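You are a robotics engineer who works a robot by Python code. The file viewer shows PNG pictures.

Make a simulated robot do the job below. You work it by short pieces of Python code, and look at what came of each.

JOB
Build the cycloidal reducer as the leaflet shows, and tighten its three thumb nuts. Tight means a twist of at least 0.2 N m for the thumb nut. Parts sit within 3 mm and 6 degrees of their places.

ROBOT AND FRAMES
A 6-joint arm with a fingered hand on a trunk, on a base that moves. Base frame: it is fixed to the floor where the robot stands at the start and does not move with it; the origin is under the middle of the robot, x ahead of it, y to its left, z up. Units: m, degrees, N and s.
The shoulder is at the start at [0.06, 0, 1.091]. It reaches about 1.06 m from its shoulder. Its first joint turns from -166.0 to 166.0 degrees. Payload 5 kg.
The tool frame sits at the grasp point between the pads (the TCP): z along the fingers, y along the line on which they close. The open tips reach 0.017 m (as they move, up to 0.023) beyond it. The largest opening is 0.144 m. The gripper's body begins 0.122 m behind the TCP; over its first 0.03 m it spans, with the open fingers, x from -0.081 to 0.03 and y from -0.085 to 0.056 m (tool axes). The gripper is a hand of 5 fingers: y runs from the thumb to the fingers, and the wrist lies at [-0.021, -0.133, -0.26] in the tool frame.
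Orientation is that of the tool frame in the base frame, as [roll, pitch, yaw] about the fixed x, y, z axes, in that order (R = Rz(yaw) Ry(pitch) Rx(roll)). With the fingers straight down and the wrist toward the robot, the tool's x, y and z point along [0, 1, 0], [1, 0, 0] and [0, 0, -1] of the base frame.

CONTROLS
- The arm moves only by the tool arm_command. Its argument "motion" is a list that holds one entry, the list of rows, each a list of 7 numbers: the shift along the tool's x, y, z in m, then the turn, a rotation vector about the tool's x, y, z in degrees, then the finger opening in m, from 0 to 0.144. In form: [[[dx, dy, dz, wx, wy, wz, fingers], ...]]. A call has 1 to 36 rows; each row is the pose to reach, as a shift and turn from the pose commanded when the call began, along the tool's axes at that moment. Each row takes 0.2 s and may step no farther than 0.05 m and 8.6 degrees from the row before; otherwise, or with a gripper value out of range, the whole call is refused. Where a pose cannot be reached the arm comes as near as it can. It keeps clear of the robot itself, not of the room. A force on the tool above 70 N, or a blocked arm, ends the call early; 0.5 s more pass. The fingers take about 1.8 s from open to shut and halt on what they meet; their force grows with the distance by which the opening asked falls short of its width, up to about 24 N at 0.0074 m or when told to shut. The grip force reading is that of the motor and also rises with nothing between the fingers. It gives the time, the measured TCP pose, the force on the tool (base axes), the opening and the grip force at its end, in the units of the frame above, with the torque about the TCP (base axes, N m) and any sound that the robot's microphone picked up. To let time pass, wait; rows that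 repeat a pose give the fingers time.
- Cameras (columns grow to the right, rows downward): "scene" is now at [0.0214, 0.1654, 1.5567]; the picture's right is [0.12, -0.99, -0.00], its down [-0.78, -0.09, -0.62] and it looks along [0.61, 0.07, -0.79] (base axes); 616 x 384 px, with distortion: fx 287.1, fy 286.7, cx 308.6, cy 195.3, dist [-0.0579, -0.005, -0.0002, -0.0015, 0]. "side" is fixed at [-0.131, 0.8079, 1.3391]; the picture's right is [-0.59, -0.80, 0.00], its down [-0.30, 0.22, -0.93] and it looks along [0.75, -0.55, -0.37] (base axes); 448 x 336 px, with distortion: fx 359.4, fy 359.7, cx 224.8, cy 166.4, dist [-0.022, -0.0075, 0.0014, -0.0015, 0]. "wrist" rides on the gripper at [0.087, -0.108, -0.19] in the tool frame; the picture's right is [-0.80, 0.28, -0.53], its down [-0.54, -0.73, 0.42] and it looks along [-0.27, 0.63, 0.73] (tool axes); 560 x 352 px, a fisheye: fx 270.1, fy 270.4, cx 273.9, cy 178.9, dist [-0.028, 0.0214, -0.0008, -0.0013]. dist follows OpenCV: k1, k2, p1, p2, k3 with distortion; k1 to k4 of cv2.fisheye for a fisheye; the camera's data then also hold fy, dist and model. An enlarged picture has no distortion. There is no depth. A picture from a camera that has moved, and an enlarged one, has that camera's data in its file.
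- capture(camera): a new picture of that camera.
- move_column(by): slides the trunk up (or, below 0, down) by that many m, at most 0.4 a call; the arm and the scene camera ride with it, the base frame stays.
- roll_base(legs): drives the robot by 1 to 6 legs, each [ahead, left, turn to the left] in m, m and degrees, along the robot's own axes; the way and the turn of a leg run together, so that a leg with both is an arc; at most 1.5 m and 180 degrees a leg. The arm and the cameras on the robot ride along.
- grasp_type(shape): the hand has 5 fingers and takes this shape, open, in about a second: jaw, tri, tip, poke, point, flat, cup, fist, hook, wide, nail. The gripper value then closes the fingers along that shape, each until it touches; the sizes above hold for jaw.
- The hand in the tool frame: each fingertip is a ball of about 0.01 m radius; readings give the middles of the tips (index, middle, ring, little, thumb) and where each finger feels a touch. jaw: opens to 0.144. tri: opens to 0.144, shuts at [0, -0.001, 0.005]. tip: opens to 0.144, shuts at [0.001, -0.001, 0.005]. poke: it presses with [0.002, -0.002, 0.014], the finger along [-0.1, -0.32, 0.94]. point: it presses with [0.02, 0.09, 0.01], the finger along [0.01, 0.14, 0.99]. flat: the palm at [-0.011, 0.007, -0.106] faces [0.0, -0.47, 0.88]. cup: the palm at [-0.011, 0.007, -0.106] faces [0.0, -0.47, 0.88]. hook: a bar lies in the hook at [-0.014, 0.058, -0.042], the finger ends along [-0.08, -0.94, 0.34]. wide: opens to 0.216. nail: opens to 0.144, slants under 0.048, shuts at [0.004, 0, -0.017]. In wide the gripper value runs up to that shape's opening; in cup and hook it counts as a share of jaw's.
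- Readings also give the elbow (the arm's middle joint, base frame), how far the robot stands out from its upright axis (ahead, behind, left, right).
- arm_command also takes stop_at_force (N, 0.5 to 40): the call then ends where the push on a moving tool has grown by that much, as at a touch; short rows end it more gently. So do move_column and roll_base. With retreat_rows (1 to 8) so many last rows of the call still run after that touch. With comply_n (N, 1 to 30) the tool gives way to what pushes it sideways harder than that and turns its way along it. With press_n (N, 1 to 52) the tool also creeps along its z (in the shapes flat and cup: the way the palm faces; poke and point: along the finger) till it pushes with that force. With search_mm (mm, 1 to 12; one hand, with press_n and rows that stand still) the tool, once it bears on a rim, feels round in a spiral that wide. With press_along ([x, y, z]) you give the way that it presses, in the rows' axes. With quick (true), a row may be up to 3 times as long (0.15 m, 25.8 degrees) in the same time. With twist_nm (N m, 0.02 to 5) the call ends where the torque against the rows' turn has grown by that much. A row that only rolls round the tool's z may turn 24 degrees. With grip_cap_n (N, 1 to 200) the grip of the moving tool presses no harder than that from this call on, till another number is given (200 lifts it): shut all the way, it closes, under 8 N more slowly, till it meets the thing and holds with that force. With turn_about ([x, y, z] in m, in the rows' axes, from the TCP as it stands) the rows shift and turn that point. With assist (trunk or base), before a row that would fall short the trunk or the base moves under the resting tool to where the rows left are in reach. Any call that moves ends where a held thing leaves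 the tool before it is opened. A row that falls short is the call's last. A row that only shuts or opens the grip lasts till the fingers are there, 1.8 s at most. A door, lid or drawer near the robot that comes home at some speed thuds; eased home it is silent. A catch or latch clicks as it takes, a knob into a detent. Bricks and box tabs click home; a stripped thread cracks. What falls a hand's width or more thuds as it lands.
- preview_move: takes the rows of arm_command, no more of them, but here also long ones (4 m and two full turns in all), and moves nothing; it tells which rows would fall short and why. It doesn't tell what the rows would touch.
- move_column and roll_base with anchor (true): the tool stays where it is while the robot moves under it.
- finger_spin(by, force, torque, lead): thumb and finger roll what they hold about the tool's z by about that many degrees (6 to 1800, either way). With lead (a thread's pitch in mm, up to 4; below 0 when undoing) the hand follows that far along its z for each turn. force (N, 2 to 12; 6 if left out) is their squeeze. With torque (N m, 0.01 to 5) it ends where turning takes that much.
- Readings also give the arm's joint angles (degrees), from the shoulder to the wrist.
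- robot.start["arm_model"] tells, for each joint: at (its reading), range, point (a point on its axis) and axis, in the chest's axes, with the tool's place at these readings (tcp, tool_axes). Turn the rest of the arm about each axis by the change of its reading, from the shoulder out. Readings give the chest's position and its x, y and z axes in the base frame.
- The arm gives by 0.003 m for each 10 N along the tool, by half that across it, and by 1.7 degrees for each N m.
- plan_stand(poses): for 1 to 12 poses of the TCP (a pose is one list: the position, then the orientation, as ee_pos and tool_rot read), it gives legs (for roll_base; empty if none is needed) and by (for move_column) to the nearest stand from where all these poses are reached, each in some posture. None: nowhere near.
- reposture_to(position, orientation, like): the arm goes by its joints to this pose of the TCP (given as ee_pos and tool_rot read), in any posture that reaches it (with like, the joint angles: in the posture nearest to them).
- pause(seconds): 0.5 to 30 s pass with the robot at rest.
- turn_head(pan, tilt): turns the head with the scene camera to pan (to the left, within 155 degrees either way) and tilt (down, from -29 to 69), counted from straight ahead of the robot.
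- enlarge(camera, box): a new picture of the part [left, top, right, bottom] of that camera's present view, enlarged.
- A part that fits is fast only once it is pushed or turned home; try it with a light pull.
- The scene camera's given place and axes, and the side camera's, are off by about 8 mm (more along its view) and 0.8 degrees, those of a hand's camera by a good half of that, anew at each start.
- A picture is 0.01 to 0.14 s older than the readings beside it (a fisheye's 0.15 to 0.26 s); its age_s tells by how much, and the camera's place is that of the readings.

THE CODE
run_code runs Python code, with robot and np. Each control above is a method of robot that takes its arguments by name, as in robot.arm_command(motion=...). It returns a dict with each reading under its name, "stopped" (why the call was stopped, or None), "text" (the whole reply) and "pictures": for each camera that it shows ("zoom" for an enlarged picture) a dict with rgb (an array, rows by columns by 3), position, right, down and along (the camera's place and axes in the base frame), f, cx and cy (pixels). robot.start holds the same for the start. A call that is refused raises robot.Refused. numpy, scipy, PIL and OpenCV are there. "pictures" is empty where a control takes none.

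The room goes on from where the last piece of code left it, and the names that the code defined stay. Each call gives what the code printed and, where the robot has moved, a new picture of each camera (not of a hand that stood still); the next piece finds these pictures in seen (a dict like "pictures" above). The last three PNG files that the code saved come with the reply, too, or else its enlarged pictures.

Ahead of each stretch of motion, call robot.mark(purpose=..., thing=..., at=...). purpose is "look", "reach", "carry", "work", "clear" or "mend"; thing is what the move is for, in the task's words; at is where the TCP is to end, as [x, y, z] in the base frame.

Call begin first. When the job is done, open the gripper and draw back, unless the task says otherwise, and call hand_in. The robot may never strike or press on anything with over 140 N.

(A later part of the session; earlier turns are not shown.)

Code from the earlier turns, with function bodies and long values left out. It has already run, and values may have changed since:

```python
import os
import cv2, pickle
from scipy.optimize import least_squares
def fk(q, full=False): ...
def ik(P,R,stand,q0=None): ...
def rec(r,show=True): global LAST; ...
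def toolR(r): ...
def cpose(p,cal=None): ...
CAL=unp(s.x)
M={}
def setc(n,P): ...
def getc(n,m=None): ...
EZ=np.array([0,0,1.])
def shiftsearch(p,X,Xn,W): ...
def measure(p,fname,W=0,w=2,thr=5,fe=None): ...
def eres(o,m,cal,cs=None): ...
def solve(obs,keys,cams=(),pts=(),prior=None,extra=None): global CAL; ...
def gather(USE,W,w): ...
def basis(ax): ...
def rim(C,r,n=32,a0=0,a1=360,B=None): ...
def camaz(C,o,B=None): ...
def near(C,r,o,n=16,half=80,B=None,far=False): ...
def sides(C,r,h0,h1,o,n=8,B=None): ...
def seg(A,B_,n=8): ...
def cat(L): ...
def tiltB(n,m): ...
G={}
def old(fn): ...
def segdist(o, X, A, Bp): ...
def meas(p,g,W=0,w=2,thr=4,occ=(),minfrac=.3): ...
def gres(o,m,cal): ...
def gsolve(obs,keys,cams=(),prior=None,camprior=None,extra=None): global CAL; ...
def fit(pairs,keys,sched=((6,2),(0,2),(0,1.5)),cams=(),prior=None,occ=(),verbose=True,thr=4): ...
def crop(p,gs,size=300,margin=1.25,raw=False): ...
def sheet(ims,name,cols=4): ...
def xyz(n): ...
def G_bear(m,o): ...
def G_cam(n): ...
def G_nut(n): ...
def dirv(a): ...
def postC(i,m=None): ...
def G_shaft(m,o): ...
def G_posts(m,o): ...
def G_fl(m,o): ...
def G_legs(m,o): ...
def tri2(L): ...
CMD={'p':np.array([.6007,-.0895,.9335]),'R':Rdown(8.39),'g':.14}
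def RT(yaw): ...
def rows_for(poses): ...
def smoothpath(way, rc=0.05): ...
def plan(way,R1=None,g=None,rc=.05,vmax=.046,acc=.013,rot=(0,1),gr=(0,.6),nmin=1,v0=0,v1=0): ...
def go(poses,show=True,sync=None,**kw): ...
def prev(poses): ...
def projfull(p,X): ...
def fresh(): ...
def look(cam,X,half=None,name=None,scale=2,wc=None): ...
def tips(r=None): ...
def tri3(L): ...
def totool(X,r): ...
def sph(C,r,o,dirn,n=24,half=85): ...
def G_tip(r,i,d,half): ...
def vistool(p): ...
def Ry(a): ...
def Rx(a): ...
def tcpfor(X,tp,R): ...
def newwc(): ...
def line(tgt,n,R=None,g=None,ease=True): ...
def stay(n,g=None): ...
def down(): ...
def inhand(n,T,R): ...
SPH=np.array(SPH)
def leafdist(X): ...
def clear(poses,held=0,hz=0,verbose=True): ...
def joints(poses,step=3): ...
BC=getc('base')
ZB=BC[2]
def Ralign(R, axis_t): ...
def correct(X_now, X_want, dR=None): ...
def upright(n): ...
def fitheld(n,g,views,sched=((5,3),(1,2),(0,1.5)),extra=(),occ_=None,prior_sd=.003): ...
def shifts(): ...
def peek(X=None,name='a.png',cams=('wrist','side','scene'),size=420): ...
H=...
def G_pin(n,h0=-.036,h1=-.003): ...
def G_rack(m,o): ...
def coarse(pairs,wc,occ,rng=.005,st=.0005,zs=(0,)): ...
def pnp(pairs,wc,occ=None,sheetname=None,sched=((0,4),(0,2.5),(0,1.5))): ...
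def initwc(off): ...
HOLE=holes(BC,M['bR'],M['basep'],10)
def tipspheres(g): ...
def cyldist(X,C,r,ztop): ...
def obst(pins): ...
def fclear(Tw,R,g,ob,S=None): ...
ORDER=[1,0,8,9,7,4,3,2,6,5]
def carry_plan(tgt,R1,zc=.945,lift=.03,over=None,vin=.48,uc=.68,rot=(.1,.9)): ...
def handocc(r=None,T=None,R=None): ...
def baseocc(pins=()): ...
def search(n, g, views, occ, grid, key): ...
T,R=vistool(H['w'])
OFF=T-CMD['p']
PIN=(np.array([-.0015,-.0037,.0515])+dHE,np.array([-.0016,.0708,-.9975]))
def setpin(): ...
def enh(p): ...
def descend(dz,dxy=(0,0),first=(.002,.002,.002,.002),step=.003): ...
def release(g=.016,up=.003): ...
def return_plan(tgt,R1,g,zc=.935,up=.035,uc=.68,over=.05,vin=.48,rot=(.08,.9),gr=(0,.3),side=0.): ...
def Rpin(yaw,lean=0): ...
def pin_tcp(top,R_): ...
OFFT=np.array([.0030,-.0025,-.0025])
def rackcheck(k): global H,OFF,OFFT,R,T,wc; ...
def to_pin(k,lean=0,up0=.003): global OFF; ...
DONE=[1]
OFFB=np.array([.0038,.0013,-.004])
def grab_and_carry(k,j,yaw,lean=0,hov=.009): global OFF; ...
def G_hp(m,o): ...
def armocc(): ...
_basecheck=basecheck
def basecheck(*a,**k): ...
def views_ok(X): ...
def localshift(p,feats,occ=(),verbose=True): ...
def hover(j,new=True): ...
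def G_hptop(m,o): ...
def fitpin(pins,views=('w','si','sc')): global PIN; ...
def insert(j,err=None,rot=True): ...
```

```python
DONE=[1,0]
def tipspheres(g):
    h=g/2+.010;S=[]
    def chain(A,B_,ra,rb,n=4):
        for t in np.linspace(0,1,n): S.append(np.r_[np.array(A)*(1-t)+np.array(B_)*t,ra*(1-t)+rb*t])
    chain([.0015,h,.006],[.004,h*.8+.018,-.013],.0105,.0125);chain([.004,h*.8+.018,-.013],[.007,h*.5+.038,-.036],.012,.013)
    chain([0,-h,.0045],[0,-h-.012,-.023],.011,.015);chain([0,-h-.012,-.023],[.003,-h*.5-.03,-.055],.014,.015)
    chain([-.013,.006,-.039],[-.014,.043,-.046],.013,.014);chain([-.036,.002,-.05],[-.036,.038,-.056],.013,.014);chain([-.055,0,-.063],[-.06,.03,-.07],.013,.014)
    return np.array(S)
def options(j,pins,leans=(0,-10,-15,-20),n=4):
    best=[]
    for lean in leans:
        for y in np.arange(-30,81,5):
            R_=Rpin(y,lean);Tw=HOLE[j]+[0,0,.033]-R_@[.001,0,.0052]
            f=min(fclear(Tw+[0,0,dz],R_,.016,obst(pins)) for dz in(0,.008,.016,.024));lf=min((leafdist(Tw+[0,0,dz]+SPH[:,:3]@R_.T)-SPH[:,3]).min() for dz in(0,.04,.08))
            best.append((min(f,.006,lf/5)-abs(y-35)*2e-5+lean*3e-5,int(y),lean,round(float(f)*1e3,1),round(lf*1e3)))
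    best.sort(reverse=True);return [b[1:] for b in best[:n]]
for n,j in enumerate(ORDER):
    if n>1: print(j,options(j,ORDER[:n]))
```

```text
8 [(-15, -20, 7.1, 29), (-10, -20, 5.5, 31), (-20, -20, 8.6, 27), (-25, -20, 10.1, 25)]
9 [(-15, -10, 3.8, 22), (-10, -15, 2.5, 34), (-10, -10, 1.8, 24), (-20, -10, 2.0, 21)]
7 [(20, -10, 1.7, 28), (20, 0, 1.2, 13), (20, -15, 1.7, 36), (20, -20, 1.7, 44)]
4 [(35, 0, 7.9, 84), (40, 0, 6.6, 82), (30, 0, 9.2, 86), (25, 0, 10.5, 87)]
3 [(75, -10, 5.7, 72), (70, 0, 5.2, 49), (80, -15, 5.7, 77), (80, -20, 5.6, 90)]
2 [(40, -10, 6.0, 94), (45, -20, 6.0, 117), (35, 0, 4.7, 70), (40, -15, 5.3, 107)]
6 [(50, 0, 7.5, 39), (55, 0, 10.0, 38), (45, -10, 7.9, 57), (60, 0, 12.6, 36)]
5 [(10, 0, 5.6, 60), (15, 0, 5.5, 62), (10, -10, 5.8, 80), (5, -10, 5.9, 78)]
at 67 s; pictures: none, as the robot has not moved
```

```python
print(7,options(7,[1,0]));print(8,options(8,[1,0,7]));print(9,options(9,[1,0,7,8]));print(9,options(9,[1,0]));print(8,options(8,[1,0,7,9]))
```

```text
7 [(5, -15, 6.0, 34), (0, -15, 7.3, 32), (5, -20, 6.0, 42), (-5, -15, 8.6, 30)]
8 [(65, -10, 1.8, 10), (70, -10, 1.5, 7), (75, -10, -0.1, 5), (65, -15, -0.4, 15)]
9 [(-15, -10, 3.8, 22), (-10, -15, 2.5, 34), (-10, -10, 1.8, 24), (-20, -10, 2.0, 21)]
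9 [(5, -10, 8.0, 31), (10, -10, 5.8, 33), (5, -15, 6.9, 41), (0, -15, 9.0, 39)]
8 [(65, -10, 1.8, 10), (70, -10, 1.5, 7), (75, -10, -0.1, 5), (65, -15, -0.4, 15)]
at 67 s; pictures: none, as the robot has not moved
```

```python
for lean,y,j in((-20,-15,8),(-15,-12,8),(-10,-15,9)):
    R_=Rpin(y,lean);print(lean,ik(HOLE[j]+[0,0,.13],R_,(.1785,.0795,8.39,1.0),LAST['joint angles']))
for lean in(-20,-15):
  for y in(-2,10): print(lean,y,ik(getc('pin3'),Rpin(y,lean),(.1785,.0795,8.39,1.0),[20,23,0,103,36,24,-63]))
def to_pin(k,lean=0,up0=.002,yaw=None):
    global OFF
    p_rel=CMD['p']+[0,0,up0];old=(CMD['p'],CMD['g']);CMD['p']=p_rel;CMD['g']=.015
    OFF=OFFT.copy();P=getc('pin%d'%k);Rg=Rpin(3-2.6*(k-1) if yaw is None else yaw,lean);tgt=pin_tcp(P,Rg)
    pl=return_plan(tgt,Rg,.02,gr=(.2,.4));c=clear(pl[2:]);Q=joints(pl);CMD['p'],CMD['g']=old
    assert c>.012 and Q[:,4].min()>12 and Q[:,6].max()<1
    robot.mark(purpose='clear',thing='pin',at=[float(x) for x in p_rel])
    go([(p_rel,CMD['R'],.015)]*2,show=False)
    robot.mark(purpose='reach',thing='pin',at=[float(x) for x in tgt])
    r=go(pl+[pl[-1]],show=False);print(r['stopped'],r['contact_force'],r.get('touch'),r.get('sound'));return rackcheck(k)
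```

```text
-20 (array([-48.7669,  47.8076,   0.    ,  50.1848, -74.9551,  97.3256,  33.7526]), np.float64(2.356513914572196e-13))
-15 (array([-47.8287,  41.3702,   0.    ,  60.2789, -69.2994,  85.9663,  41.102 ]), np.float64(3.264936612183401e-13))
-10 (array([-46.2451,  45.0742,   0.    ,  53.7275, -66.9814,  85.4006,  43.1412]), np.float64(3.782155449768663e-12))
-20 -2 (array([ 15.3833,  21.7131,   0.    , 105.4323, -37.9245,  11.7237,   8.4532]), np.float64(8.974299952804693e-13))
-20 10 (array([ 19.1915,  21.522 ,   0.    , 105.7129,  30.379 ,  11.2904, -70.0741]), np.float64(3.8573191095238784e-13))
-15 -2 (array([ 17.6609,  22.0447,   0.    , 104.1636,  -7.0109,  12.296 , -20.6765]), np.float64(3.0390505272457323e-13))
-15 10 (array([ 21.2232,  22.6011,   0.    , 103.3376,  35.9314,  17.735 , -76.7362]), np.float64(2.587361333126066e-13))
at 67 s; pictures: none, as the robot has not moved
```

```python
e=to_pin(3,lean=-18,yaw=22)
```

```text
clear leaflet 0.024 (row 0, sphere 0) wall 0.029 right 0.368
J6 min 20, J4 54..142, max step [10.  7. 10. 27.  7. 34.] err 0.0 end [  23.   22.  104.   49.   25. -105.]
None [0.1, -0.2, 0.2] None None
  pnp [('pin3', 34, 0.53), ('rack', 67, 0.03), ('rack', 65, 0.05), ('rack', 82, 0.04), ('steel', 98, 0.43), ('blue', 263, 0.39), ('pin6', 44, 0.13), ('pin7', 44, 0.35)] coarse [ 1.5 -1.   1. ]
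  visTCP [ 0.9098 -0.0255  0.8562] -cmd [ 6.  -4.  -1.5] -meas [ 3.9 -2.6  0.9] rot-cmd [-0.04 -0.32  0.07]
  to go (tool, mm) [ 3.4 -0.4  1.7]
at 74 s; pictures: scene, wrist, side, a.png
```

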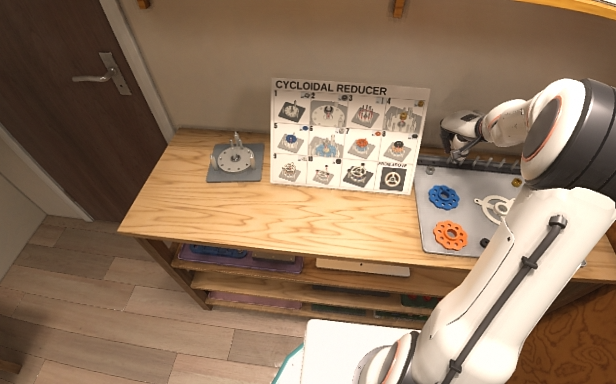

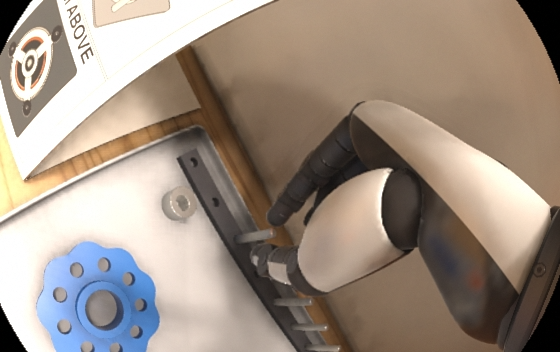

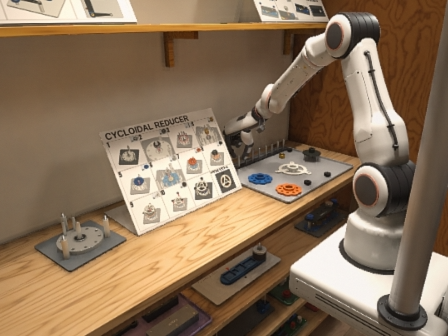

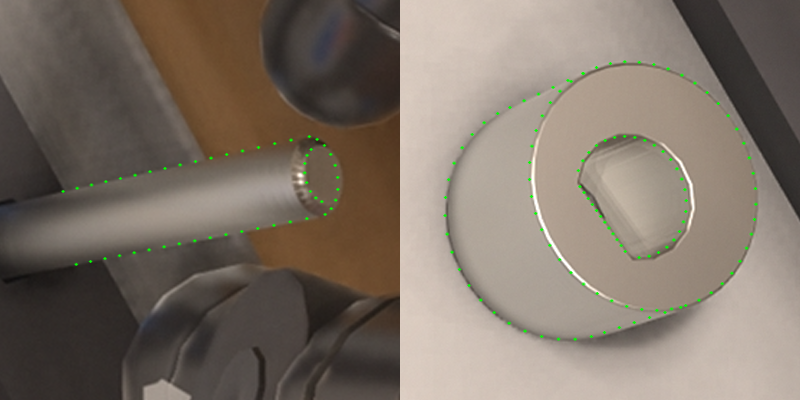

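```python
def checkpins(pins,show=True):
    fresh();a=look('side',BC+[0,0,.03],1);b=look('scene',BC+[0,0,.03],1)
    for p in(a,b): p['occ']=armocc();localshift(p,['base','posts'],baseocc(pins)[7:])
    out=[]
    for j in pins:
        n='q%d'%j;setc(n,HOLE[j]+[0,0,.040]);M[n+'tx']=M[n+'ty']=0
        G[n]=(lambda n:lambda m,o:cat([sides(getc(n,m),m['pr'],-.02,-.003,o,8),near(getc(n,m),m['pfr'],o,8,50,far=True),near(getc(n,m)-EZ*.0006,.0034,o,8,50)]))(n)
        out.append(n)
    if show: sheet([crop(p,out+['posts'],620,1.05) for p in(a,b)],'b.png')
checkpins(DONE)
def grab_and_carry(k,j,yaw,lean=0,hov=.010):
    global OFF
    P=getc('pin%d'%k);tgt=pin_tcp(P,CMD['R']);far=np.linalg.norm(tgt-CMD['p'])>.002
    robot.mark(purpose='reach',thing='pin',at=[float(x) for x in tgt])
    r=go(([(tgt,CMD['R'],.019)] if far else [])+[(tgt,CMD['R'],.013),(tgt,CMD['R'],0.)],grip_cap_n=10,show=False);print('grip',r['opening'],r['grasp_force'],r['contact_force'],r.get('touch'))
    assert r['grasp_force']>7 and r.get('touch') and r['touch'][0] and r['touch'][4]
    OFF=OFFB.copy();Rp=Rpin(yaw,lean)
    t=r['touch'];mid=np.array([(t[0][0]+t[4][0])/2,(t[0][1]+t[4][1])/2,.0052])
    tgt=HOLE[j]+EZ*(hov+M['pl']-.0072)-Rp@mid-OFF
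    pl=carry_plan(tgt,Rp);c=clear(pl[1:]);Q=joints(pl);assert c>.012 and Q[:,4].min()>12 and Q[:,6].max()<1
    robot.mark(purpose='carry',thing='pin',at=[float(x) for x in tgt])
    r=go(pl+[pl[-1]],show=False);print(r['stopped'],r['contact_force'],r.get('touch'),r.get('sound'));assert not r['stopped']
    setc('off',[.0035,.0013,0]);hover(j)
M['pl']=.052
grab_and_carry(3,8,-15,-18)
```

```text
grip 0.0003 8.9 [-0.1, 0.2, 0.5] [[-0.0007, 0.003, 0.0062], None, None, None, [-0.0022, -0.0039, 0.006]]
clear leaflet 0.027 (row 24, sphere 0) wall 0.032 right 0.374
J6 min 22, J4 56..141, max step [11.  8. 11. 27.  8. 35.] err 0.0 end [-49.  48.  59. -72.  87.  46.]
None [0.5, -1.0, -0.8] [[0.0001, 0.0027, 0.0057], None, None, None, [-0.0012, -0.0024, 0.0065]] None
  pnp [('base', 252, 0.34), ('posts', 94, 0.26)] coarse [-1.  -0.5  0. ]
  visTCP [0.7603 0.5956 0.8804] -cmd [ 4.1  0.5 -1.1] -meas [2.1 1.1 0.4] rot-cmd [0.03 0.1  0.05]
  pin [('w24', 40, 0.16), ('side', 45, 0.25), ('w24', 8, 0.5)] sd [0.05 0.07 0.07] tilt [ 1.9 -3.1] in tool [ 0.0121 -0.0023  0.0491] [-0.3561  0.1025 -0.9288]
  foot - hole [ 1.3256 -1.5722 11.7344]
at 83 s; pictures: scene, wrist, side, b.png, a.png
```

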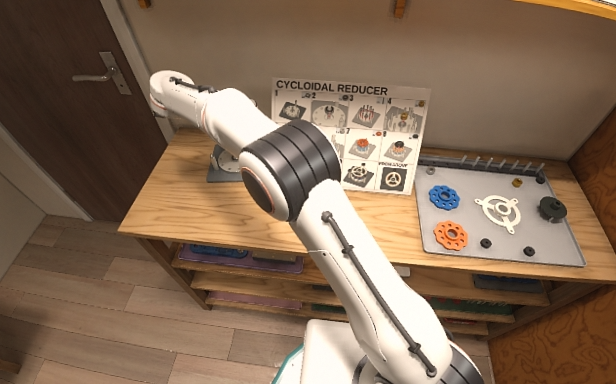

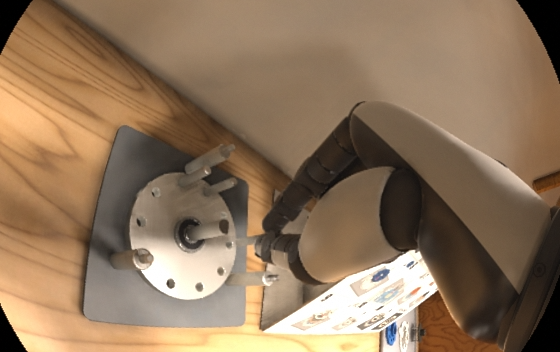

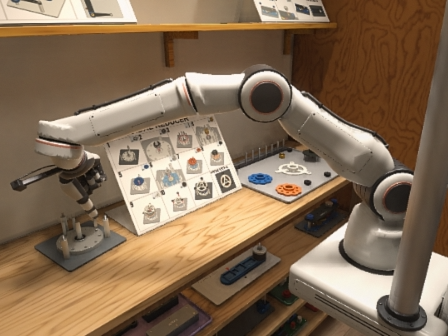

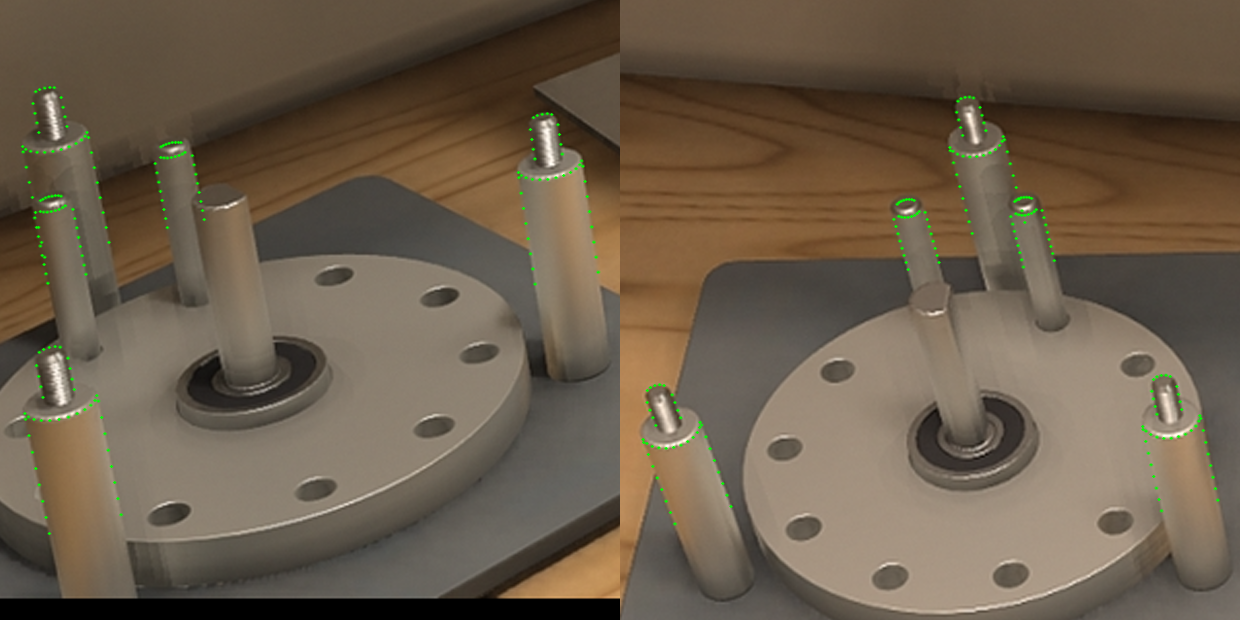

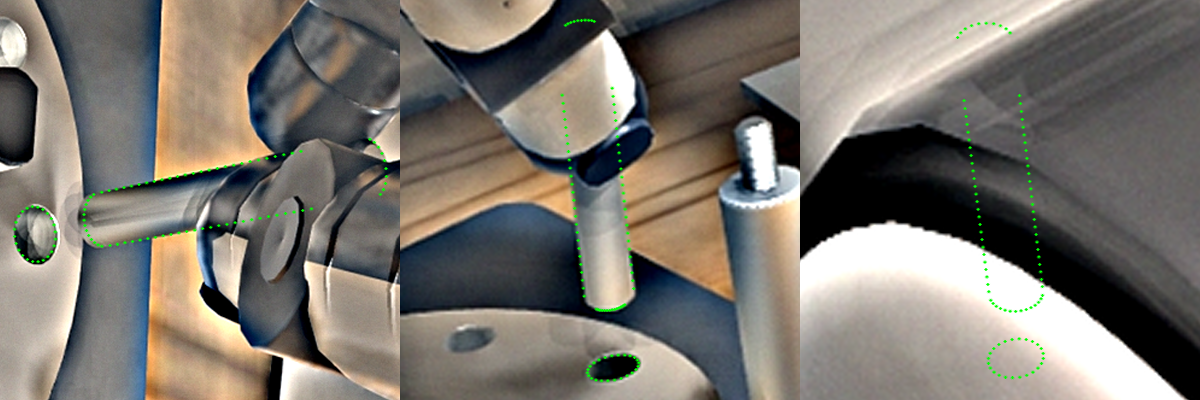

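```python
print(LAST['fingertips'],LAST['opening'])
def G_hp(m,o):
    C=getc('hp',m);B=tiltB('hp',m);z=B[:,2];d=o-C;el=np.degrees(np.arcsin(d[2]/np.linalg.norm(d)));Tp=C+z*m['pl']
    bot=near(C+z*m['pch'],m['pr'],o,14,75,B) if el>46 else near(C,m['pfr'],o,14,45,B)
    top=near(Tp-z*m['pch'],m['pr'],o,10,70,B,far=True) if el>46 else near(Tp,m['pfr'],o,10,45,B,far=True)
    return cat([sides(C,m['pr'],.002,.040,o,26,B),bot,top])
G['hp']=G_hp
def align(j,h=.004):
    p1,R1=correct(getc('hp'),HOLE[j]+[0,0,h],upright('hp'))
    robot.mark(purpose='carry',thing='pin',at=[float(x) for x in p1])
    r=go(line(p1,3,R1)+[(p1,R1,0.)],show=False);print(r['contact_force'],r['touch'],r['opening']);hover(j)
hover(8,False);align(8,.005)
```

```text
[[0.0031, 0.0102, 0.0058], [-0.0119, -0.0029, -0.0831], [-0.0359, -0.005, -0.0932], [-0.0523, -0.0075, -0.1001], [0.001, -0.012, 0.0037]] 0.0014
  pin [('w24', 40, 0.16), ('side', 45, 0.26), ('w24', 8, 0.49)] sd [0.05 0.07 0.07] tilt [ 1.9 -3.1] in tool [ 0.0121 -0.0023  0.0491] [-0.3561  0.1026 -0.9288]
  foot - hole [ 1.3245 -1.5709 11.7294]
[-0.4, 0.3, 0.3] [[0.0008, 0.0031, 0.0063], None, None, None, [-0.0003, -0.0035, 0.0058]] 0.0014
  pnp [('base', 238, 0.32), ('posts', 74, 0.32)] coarse [ 2.5 -0.   0. ]
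  visTCP [0.7577 0.5986 0.8743] -cmd [ 4.4 -0.9 -0.1] -meas [4.3 1.1 0.7] rot-cmd [ 0.14  0.18 -0.01]
  pin [('w25', 44, 0.15), ('side', 44, 0.2), ('w25', 8, 0.36)] sd [0.05 0.06 0.07] tilt [-0.4  0.3] in tool [ 0.0142 -0.0038  0.0495] [-0.3501  0.0938 -0.932 ]
  foot - hole [-0.9329  0.6172  4.6664]
at 83 s; pictures: scene, wrist, side, a.png
```

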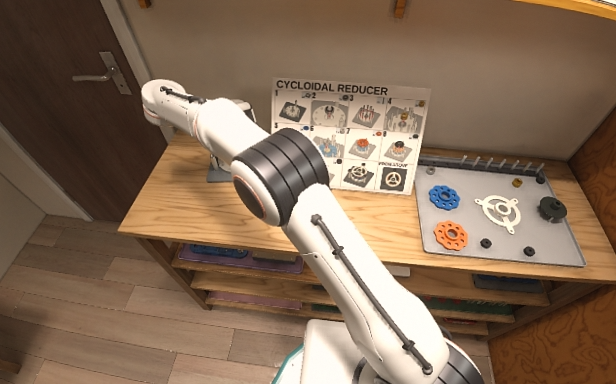

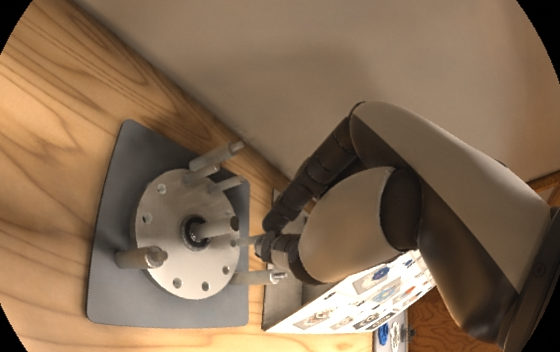

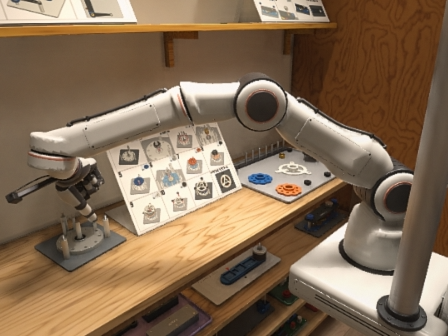

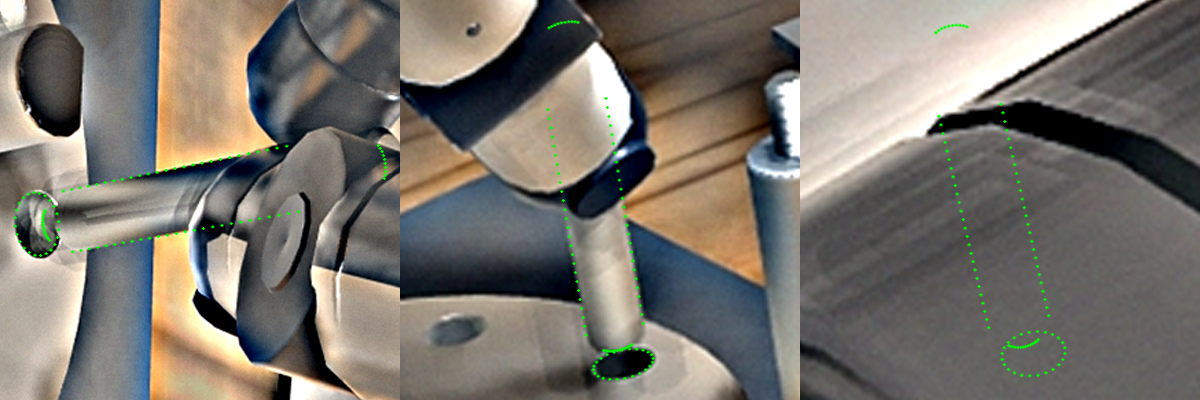

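```python
d=insert(8,np.array([-.0007,.0005,.0047]),rot=False)
```

```text
insert stopped in row 9: the force on the tool changed by as much as was asked; the commanded pose now lies on the row's line, as far along as the tool got depth 13.7 mm F [1.7, 3.6, -0.8] meas-cmd [ 1.1  0.1 -2.2] None 0.002 None
at 86 s; pictures: scene, wrist, side, a.png
```

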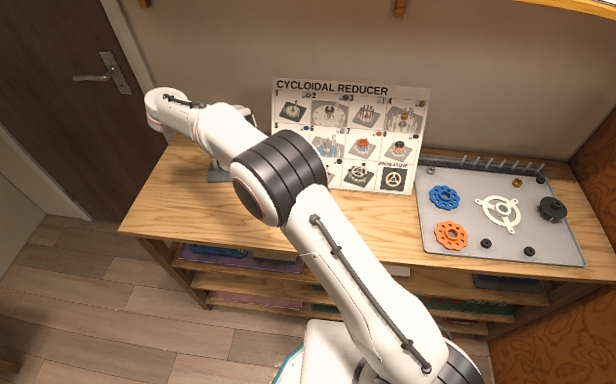

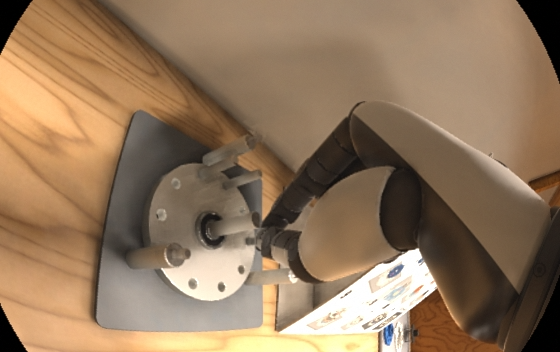

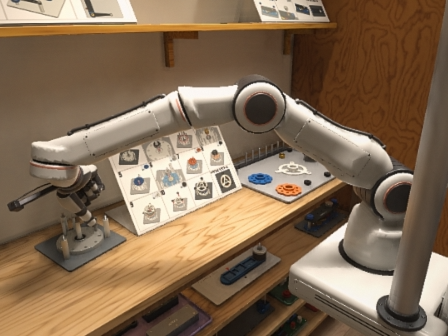

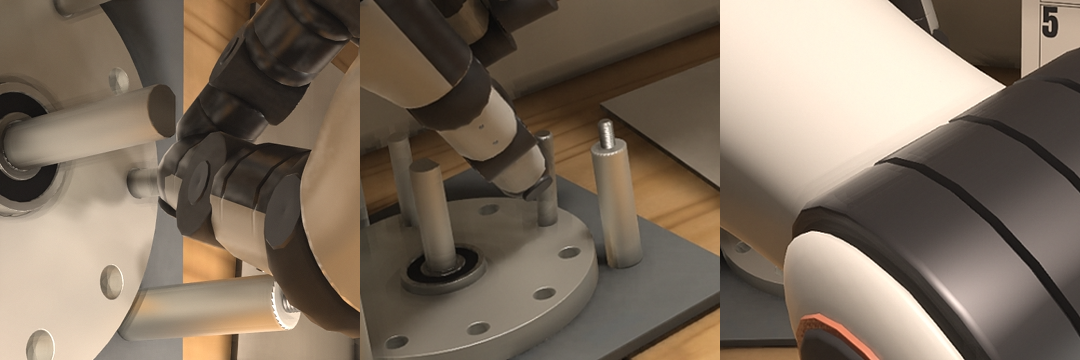

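```python
print(LAST['fingertips'])
DONE=[1,0,8];checkpins(DONE)
```

```text
[[0.0028, 0.0056, 0.0047], [-0.0119, -0.0029, -0.0831], [-0.0359, -0.005, -0.0932], [-0.0523, -0.0075, -0.1001], [0.0024, -0.0064, 0.0031]]
at 86 s; pictures: b.png
```

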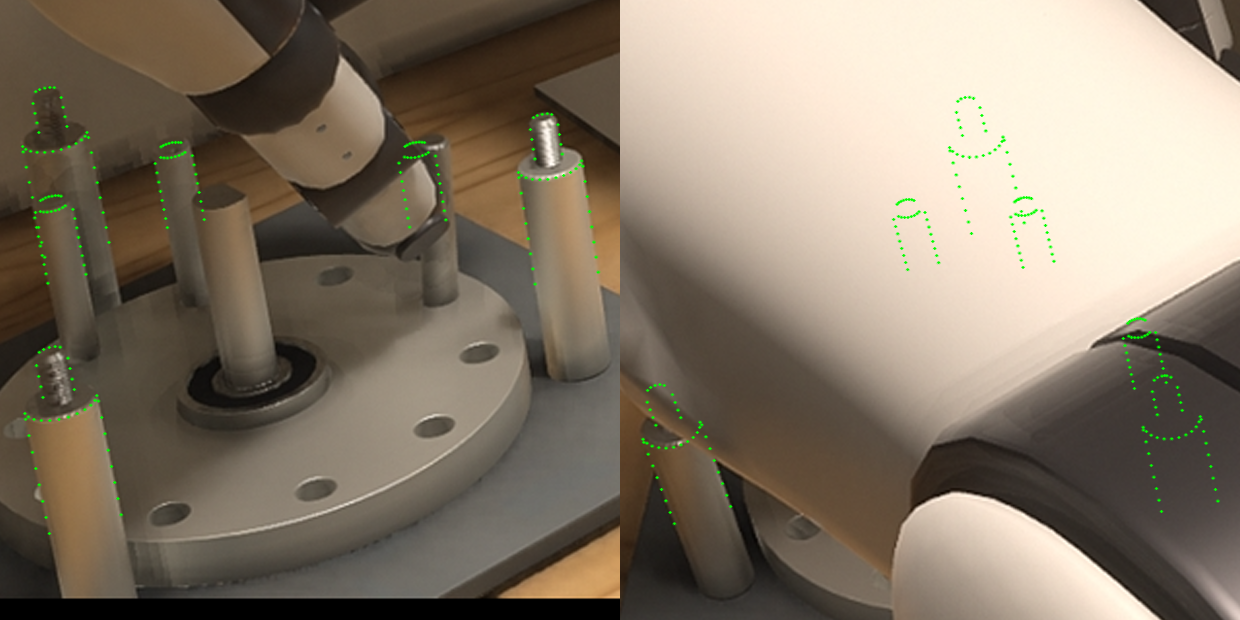

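```python
p_rel=CMD['p']+[0,.0005,.003]
robot.mark(purpose='clear',thing='pin',at=[float(x) for x in p_rel])
r=go([(p_rel,CMD['R'],.016)]*3)
checkpins(DONE,show=False);a=look('side',BC+[0,0,.03],1);w=look('wrist',HOLE[8]+[0,0,.03],1.1)
sheet([crop(a,['q8','q0'],500,1.4),cv2.resize(w['rgb'],(500,500))],'a.png')
```

```text
{'stopped': None, 'ee_pos': [0.754, 0.5981, 0.8588], 'tool_rot': [173.6, 20.8, 82.6], 'contact_force': [0.2, -0.2, -0.3], 'moment': [0.0, 0.0, 0.02], 'opening': 0.0152, 'grasp_force': 0.1, 'joint angles': [-50.0, 50.6, 0.0, 58.8, -75.5, 88.5, 47.4]}
   n 3 meas-cmd mm [ 0.  -1.4 -1.6] rot [0.08 0.   0.15] tips [0.001, 0.0191, 0.0062] [0.0003, -0.0195, 0.0035] {'mean force': [-0.11, 0.6, 0.06], "joints allow a turn about the tool's z of": [30.0, -110.0]}
at 87 s; pictures: scene, wrist, side, a.png
```

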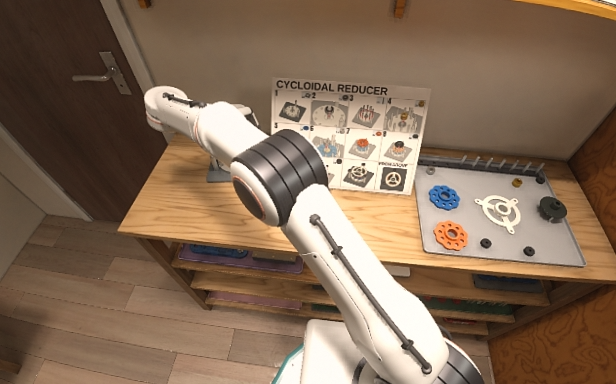

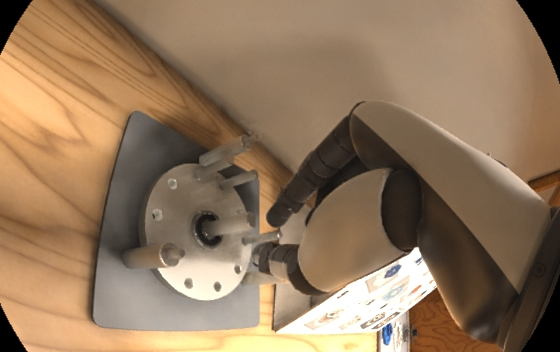

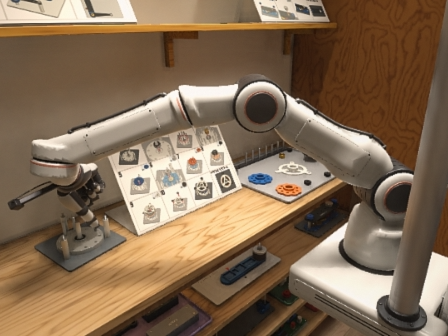

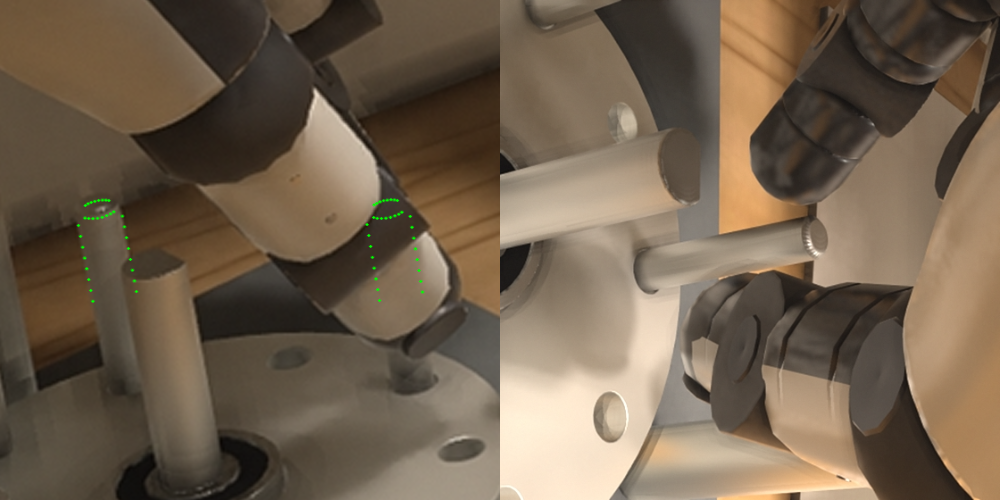

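```python
def pin_tcp(top,R_): return top-EZ*.0072-R_@np.array([.003,.0003,.0052])-OFF
def to_pin(k,lean=0,up0=.002,yaw=None):
    global OFF
    rel=CMD['g']<.01;p_rel=CMD['p']+[0,0,up0*rel];old=(CMD['p'],CMD['g']);CMD['p']=p_rel;CMD['g']=.015
    OFF=OFFT.copy();P=getc('pin%d'%k);Rg=Rpin(3-2.6*(k-1) if yaw is None else yaw,lean);tgt=pin_tcp(P,Rg)
    pl=return_plan(tgt,Rg,.02,gr=(.2,.4));c=clear(pl[2:]);Q=joints(pl);CMD['p'],CMD['g']=old
    assert c>.012 and Q[:,4].min()>12 and Q[:,6].max()<1
    if rel:
        robot.mark(purpose='clear',thing='pin',at=[float(x) for x in p_rel])
        go([(p_rel,CMD['R'],.015)]*2,show=False)
    robot.mark(purpose='reach',thing='pin',at=[float(x) for x in tgt])
    r=go(pl+[pl[-1]],show=False);print(r['stopped'],r['contact_force'],r.get('touch'),r.get('sound'));e=rackcheck(k)
    checkpins(DONE,False);a=look('side',BC+[0,0,.03],1);b=look('scene',BC+[0,0,.03],1)
    sheet([crop(H['w'],'pin%d'%k,400,1.4)]+[crop(p,['q%d'%j for j in DONE]+['posts'],400,1.0) for p in(a,b)],'a.png');return e
OFFT=np.array([.0052,-.003,-.0025])
e=to_pin(4,lean=-10,yaw=12)
```

```text
clear leaflet 0.041 (row 0, sphere 22) wall 0.028 right 0.318
J6 min 22, J4 56..141, max step [11.  8. 11. 25.  8. 32.] err 0.0 end [ 28.  26.  98.  40.  30. -89.]
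None [0.1, 0.5, -0.6] None None
  pnp [('pin4', 40, 0.28), ('rack', 62, 0.2), ('rack', 95, 0.24), ('rack', 81, 0.07), ('steel', 106, 0.41), ('blue', 263, 0.36), ('pin7', 48, 0.27), ('pin8', 48, 0.25), ('pin9', 46, 0.17), ('pin10', 43, 0.31)] coarse [ 3. -0. -1.]
  visTCP [ 0.9134 -0.0653  0.8543] -cmd [ 3.5 -1.1 -2.1] -meas [ 5.3 -1.7 -0.7] rot-cmd [-0.07 -0.14 -0.26]
  to go (tool, mm) [-2.3  0.9  0.8]
at 94 s; pictures: scene, wrist, side, a.png
```

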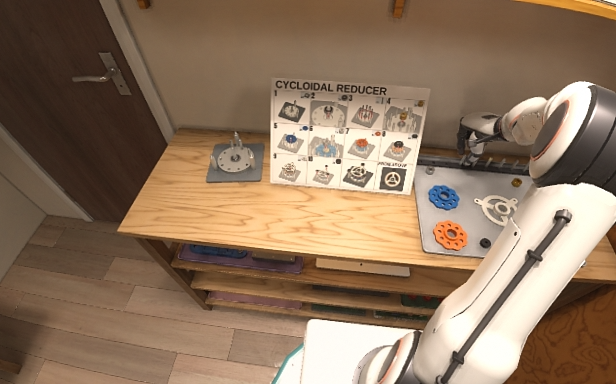

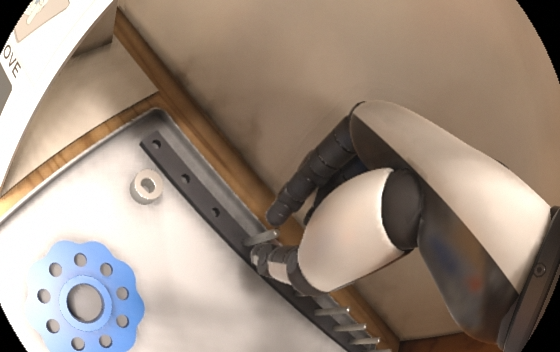

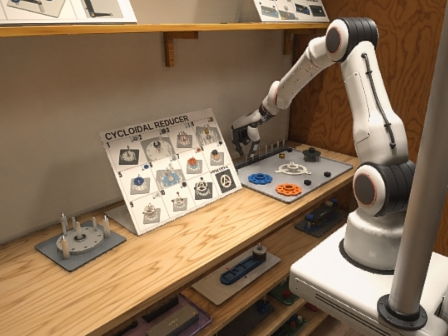

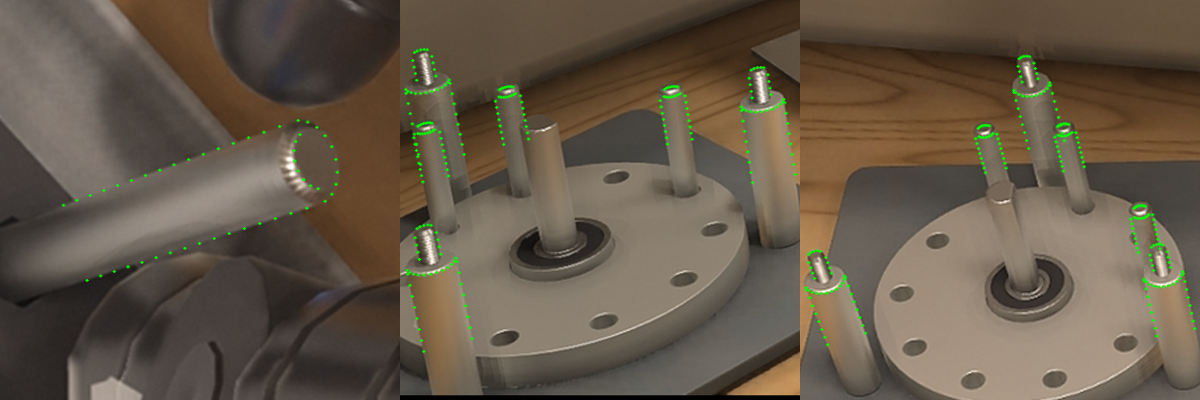

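```python
def grab_and_carry(k,j,yaw,lean=0,hov=.009):
    global OFF
    P=getc('pin%d'%k);tgt=CMD['p']+.8*(pin_tcp(P,CMD['R'])-CMD['p']);far=np.linalg.norm(tgt-CMD['p'])>.002
    robot.mark(purpose='reach',thing='pin',at=[float(x) for x in tgt])
    r=go(([(tgt,CMD['R'],.019)] if far else [])+[(tgt,CMD['R'],.013),(tgt,CMD['R'],0.)],grip_cap_n=8,show=False);print('grip',r['opening'],r['grasp_force'],r['contact_force'],r.get('touch'),r['fingertips'][0],r['fingertips'][4])
    assert r['grasp_force']>6 and r.get('touch') and r['touch'][0] and r['touch'][4]
    OFF=OFFB.copy();Rp=Rpin(yaw,lean)
    t=r['touch'];mid=np.array([(t[0][0]+t[4][0])/2,(t[0][1]+t[4][1])/2,.0052])
    assert abs(mid[0]-.001)<.003
    tgt=HOLE[j]+EZ*(hov+M['pl']-.0072)-Rp@mid-OFF
    pl=carry_plan(tgt,Rp);c=clear(pl[1:]);Q=joints(pl);assert c>.012 and Q[:,4].min()>12 and Q[:,6].max()<1
    robot.mark(purpose='carry',thing='pin',at=[float(x) for x in tgt])
    r=go(pl+[pl[-1]],show=False);print(r['stopped'],r['contact_force'],r.get('touch'),r.get('sound'));assert not r['stopped']
    setc('off',[.0035,.0013,0]);hover(j)
OFFB=np.array([.004,.001,-.003])
grab_and_carry(4,9,-15,-10)
```

```text
grip 0.0055 8.2 [0.0, 0.1, -0.6] [[0.0023, 0.0031, 0.0051], None, None, None, [0.0004, -0.0044, 0.0041]] [0.0022, 0.0112, 0.0058] [-0.0004, -0.0133, 0.004]
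clear leaflet 0.021 (row 50, sphere 0) wall 0.029 right 0.320
J6 min 25, J4 58..140, max step [10.  8. 11. 20.  7. 27.] err 0.0 end [-46.  46.  61. -66.  78.  53.]
None [-0.3, -0.3, -0.6] [[0.0022, 0.004, 0.005], None, None, None, [0.0018, -0.004, 0.0039]] None
  pnp [('base', 239, 0.3), ('posts', 81, 0.31)] coarse [-2.   0.5  0. ]
  visTCP [0.7852 0.6093 0.8805] -cmd [4.9 0.4 0.2] -meas [ 1.3  1.9 -0.5] rot-cmd [-0.42 -0.13 -0.  ]
  pin [('w27', 50, 0.07), ('side', 47, 0.3), ('w27', 14, 0.18)] sd [0.05 0.05 0.09] tilt [ 3.8 -1.6] in tool [ 0.0109 -0.0047  0.0493] [-0.1987  0.1406 -0.9699]
  foot - hole [ 0.2103  0.8341 11.6378]
at 102 s; pictures: scene, wrist, side, a.png
```

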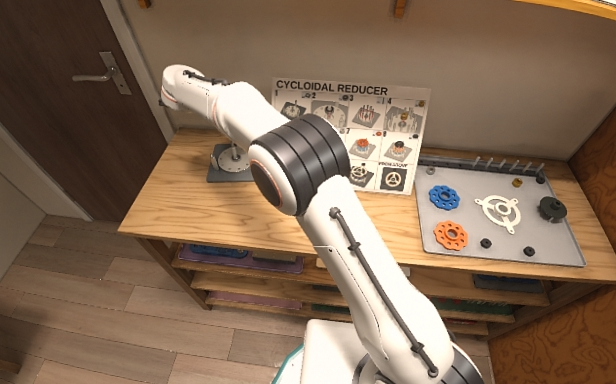

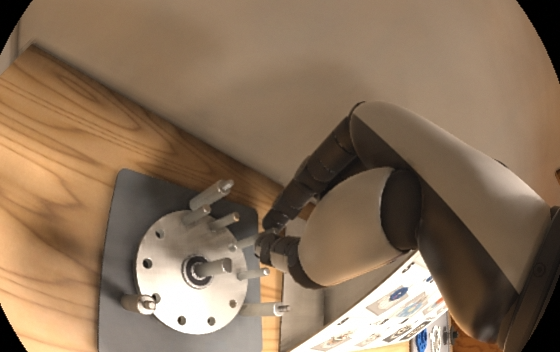

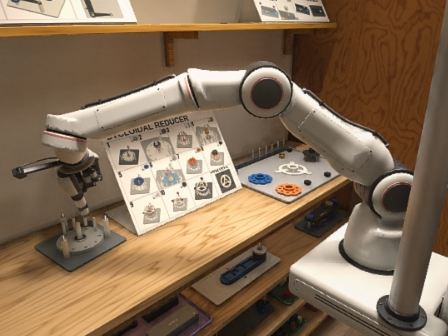

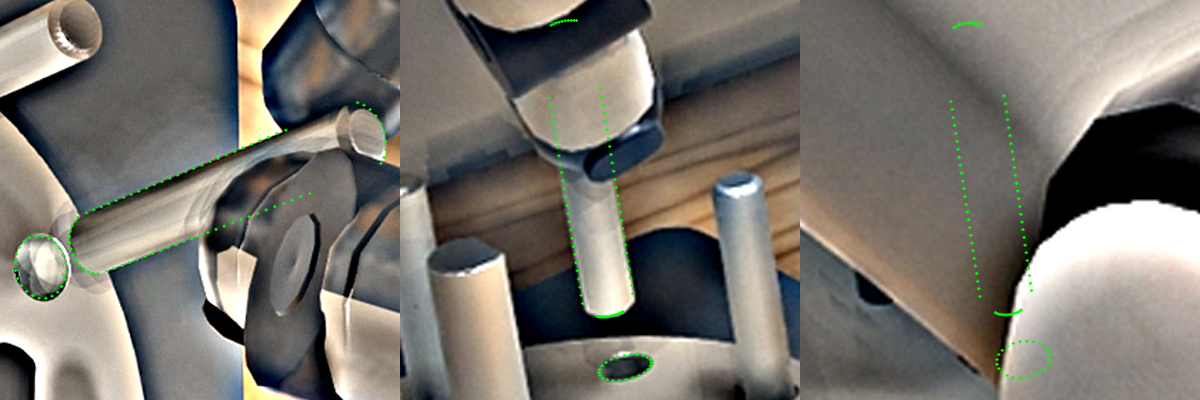

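```python
def insert(j,gain=.8):
    F=getc('hp');e=(F-HOLE[j])[:2]*gain
    p1,R1=CMD['p']-np.r_[e,0],CMD['R'];h=F[2]-ZB;z0=LAST['ee_pos'][2]
    zs=np.r_[np.linspace(0,h+.002,max(3,int(np.ceil((h+.002)/.0022)))+1)[1:],h+np.array([.005,.008,.011,.013])]
    robot.mark(purpose='work',thing='pin',at=[float(x) for x in p1-[0,0,h+.012]])
    r=go([(p1-[0,0,z],R1,0.) for z in zs],stop_at_force=3.5,show=False,sync=False)
    depth=z0-r['ee_pos'][2]-h
    if r['stopped']: CMD['p']=np.array([p1[0],p1[1],r['ee_pos'][2]+.0005])
    print('insert',r['stopped'],'depth %.1f mm'%(depth*1e3),'F',r['contact_force'],'meas-cmd',np.round((r['ee_pos']-CMD['p'])*1e3,1),r.get('touch'),r['opening'],r.get('sound'))
    peek(HOLE[j]+[0,0,.02],'b.png',size=300);return depth
def place(j):
    def err(): return np.linalg.norm((getc('hp')-HOLE[j])[:2]),np.degrees(np.hypot(M['hptx'],M['hpty']))
    e,t=err()
    if e>.002 or t>1.6: align(j,.005);e,t=err()
    if e<.002 and t<2.2: return insert(j)
    print('not inserted',e,t)
d=place(9)
```

```text
[-0.4, -0.6, -0.7] [[0.0023, 0.0043, 0.0045], None, None, None, [0.0025, -0.0039, 0.0043]] 0.005
  pnp [('base', 230, 0.36), ('posts', 69, 0.23)] coarse [ 2.5 -2.   0. ]
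  visTCP [0.7802 0.6098 0.8733] -cmd [ 3.5  0.4 -0.4] -meas [ 3.8  0.1 -0.4] rot-cmd [-0.1  -0.12 -0.  ]
  pin [('w28', 47, 0.14), ('side', 39, 0.35), ('w28', 11, 0.19)] sd [0.06 0.06 0.09] tilt [-1.5 -0.1] in tool [ 0.0113 -0.004   0.0494] [-0.1992  0.1139 -0.9733]
  foot - hole [-0.6043  0.5928  4.3601]
insert stopped in row 7: the force on the tool changed by as much as was asked; the commanded pose now lies on the row's line, as far along as the tool got depth 12.8 mm F [0.9, 0.0, 3.0] meas-cmd [ 1.  -0.1 -0.5] [[0.0022, 0.0036, 0.0056], None, None, None, [0.0019, -0.0045, 0.0046]] 0.005 None
at 106 s; pictures: scene, wrist, side, a.png, b.png
```

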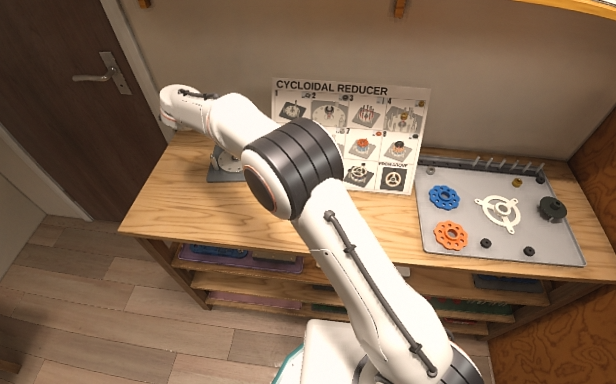

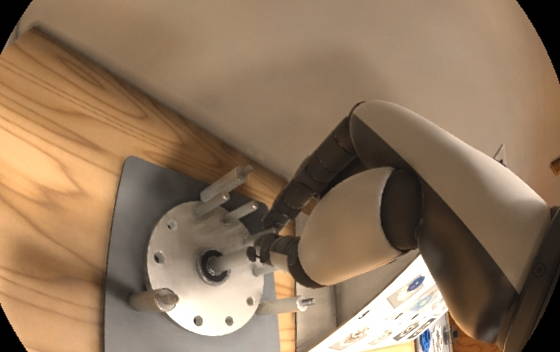

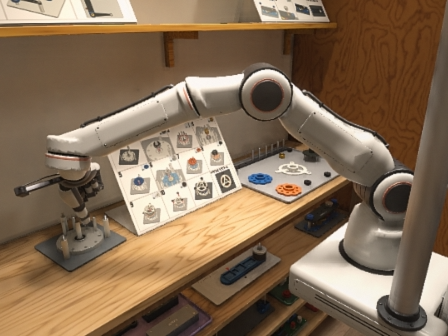

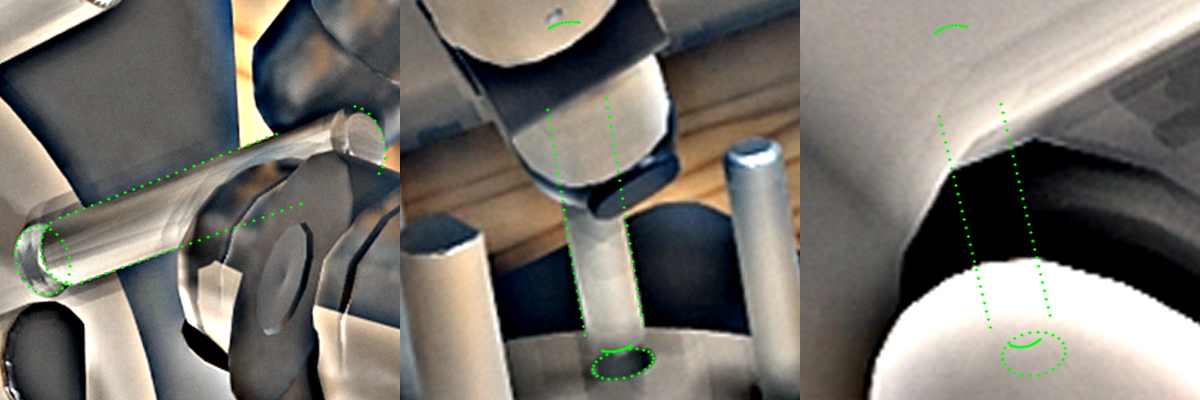

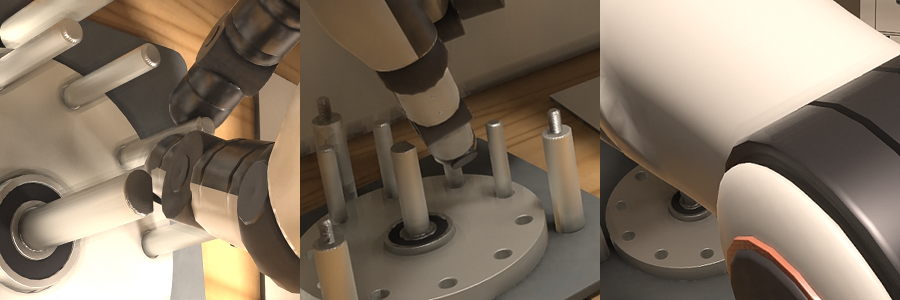

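```python
DONE=[1,0,8,9]
def Rpin(yaw,lean=0): return RT(yaw)@Ry(lean)@Rx(-5.2)
print(options(7,DONE,leans=(-5,-10)))
OFFT=np.array([.0043,-.002,-.0025])
e=to_pin(5,lean=-10,yaw=8,up0=.001);os.replace('a.png','c.png')
assert np.abs(e).max()<.005
grab_and_carry(5,7,20,-10)
```

```text
[(20, -5, 1.7, 20), (20, -10, 1.6, 28), (15, -10, 0.6, 28), (25, -5, 0.2, 20)]
clear leaflet 0.026 (row 0, sphere 0) wall 0.033 right 0.285
J6 min 19, J4 64..142, max step [10.  8. 10. 25.  8. 31.] err 0.0 end [ 31.  28.  95.  41.  29. -89.]
None [0.0, 0.9, 1.2] None None
  pnp [('pin5', 30, 0.23), ('rack', 71, 0.32), ('rack', 99, 0.21), ('rack', 71, 0.07), ('steel', 108, 0.46), ('blue', 264, 0.24), ('pin8', 49, 0.17), ('pin9', 46, 0.17), ('pin10', 48, 0.37)] coarse [-0.5 -1.  -1. ]
  visTCP [ 0.9221 -0.1077  0.8571] -cmd [ 5.6 -0.9  0.8] -meas [ 1.8 -2.7 -0.6] rot-cmd [ 0.07 -0.11 -0.19]
  to go (tool, mm) [-0.1 -1.9  3.2]
grip 0.0039 8.3 [0.1, -0.3, -0.1] [[0.0011, 0.0028, 0.0047], None, None, None, [0.0008, -0.005, 0.0044]] [0.0024, 0.0099, 0.0062] [-0.0002, -0.0144, 0.0039]
clear leaflet 0.032 (row 24, sphere 21) wall 0.036 right 0.290
J6 min 23, J4 92..140, max step [ 9.  7.  8. 15.  3. 20.] err 0.0 end [-45.  26.  94. -58.  37.  48.]
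None [-0.3, 0.5, 0.3] [[0.001, 0.0033, 0.0048], None, None, None, [0.001, -0.0041, 0.0047]] None
  pnp [('base', 205, 0.39), ('posts', 83, 0.23)] coarse [-0. -0.  0.]
  visTCP [0.7295 0.5937 0.8807] -cmd [3.  0.3 0.4] -meas [ 3.5  1.4 -0.6] rot-cmd [-0.07 -0.24  0.05]
  pin [('w30', 45, 0.3), ('side', 54, 0.91), ('scene', 35, 0.48), ('w30', 12, 0.37)] sd [0.1  0.04 0.12] tilt [ 1.3 -1. ] in tool [ 0.0099 -0.0037  0.0509] [-0.2032  0.1037 -0.9736]
  foot - hole [ 0.2116  0.7135 10.6264]
at 122 s; pictures: scene, wrist, side, c.png, a.png
```

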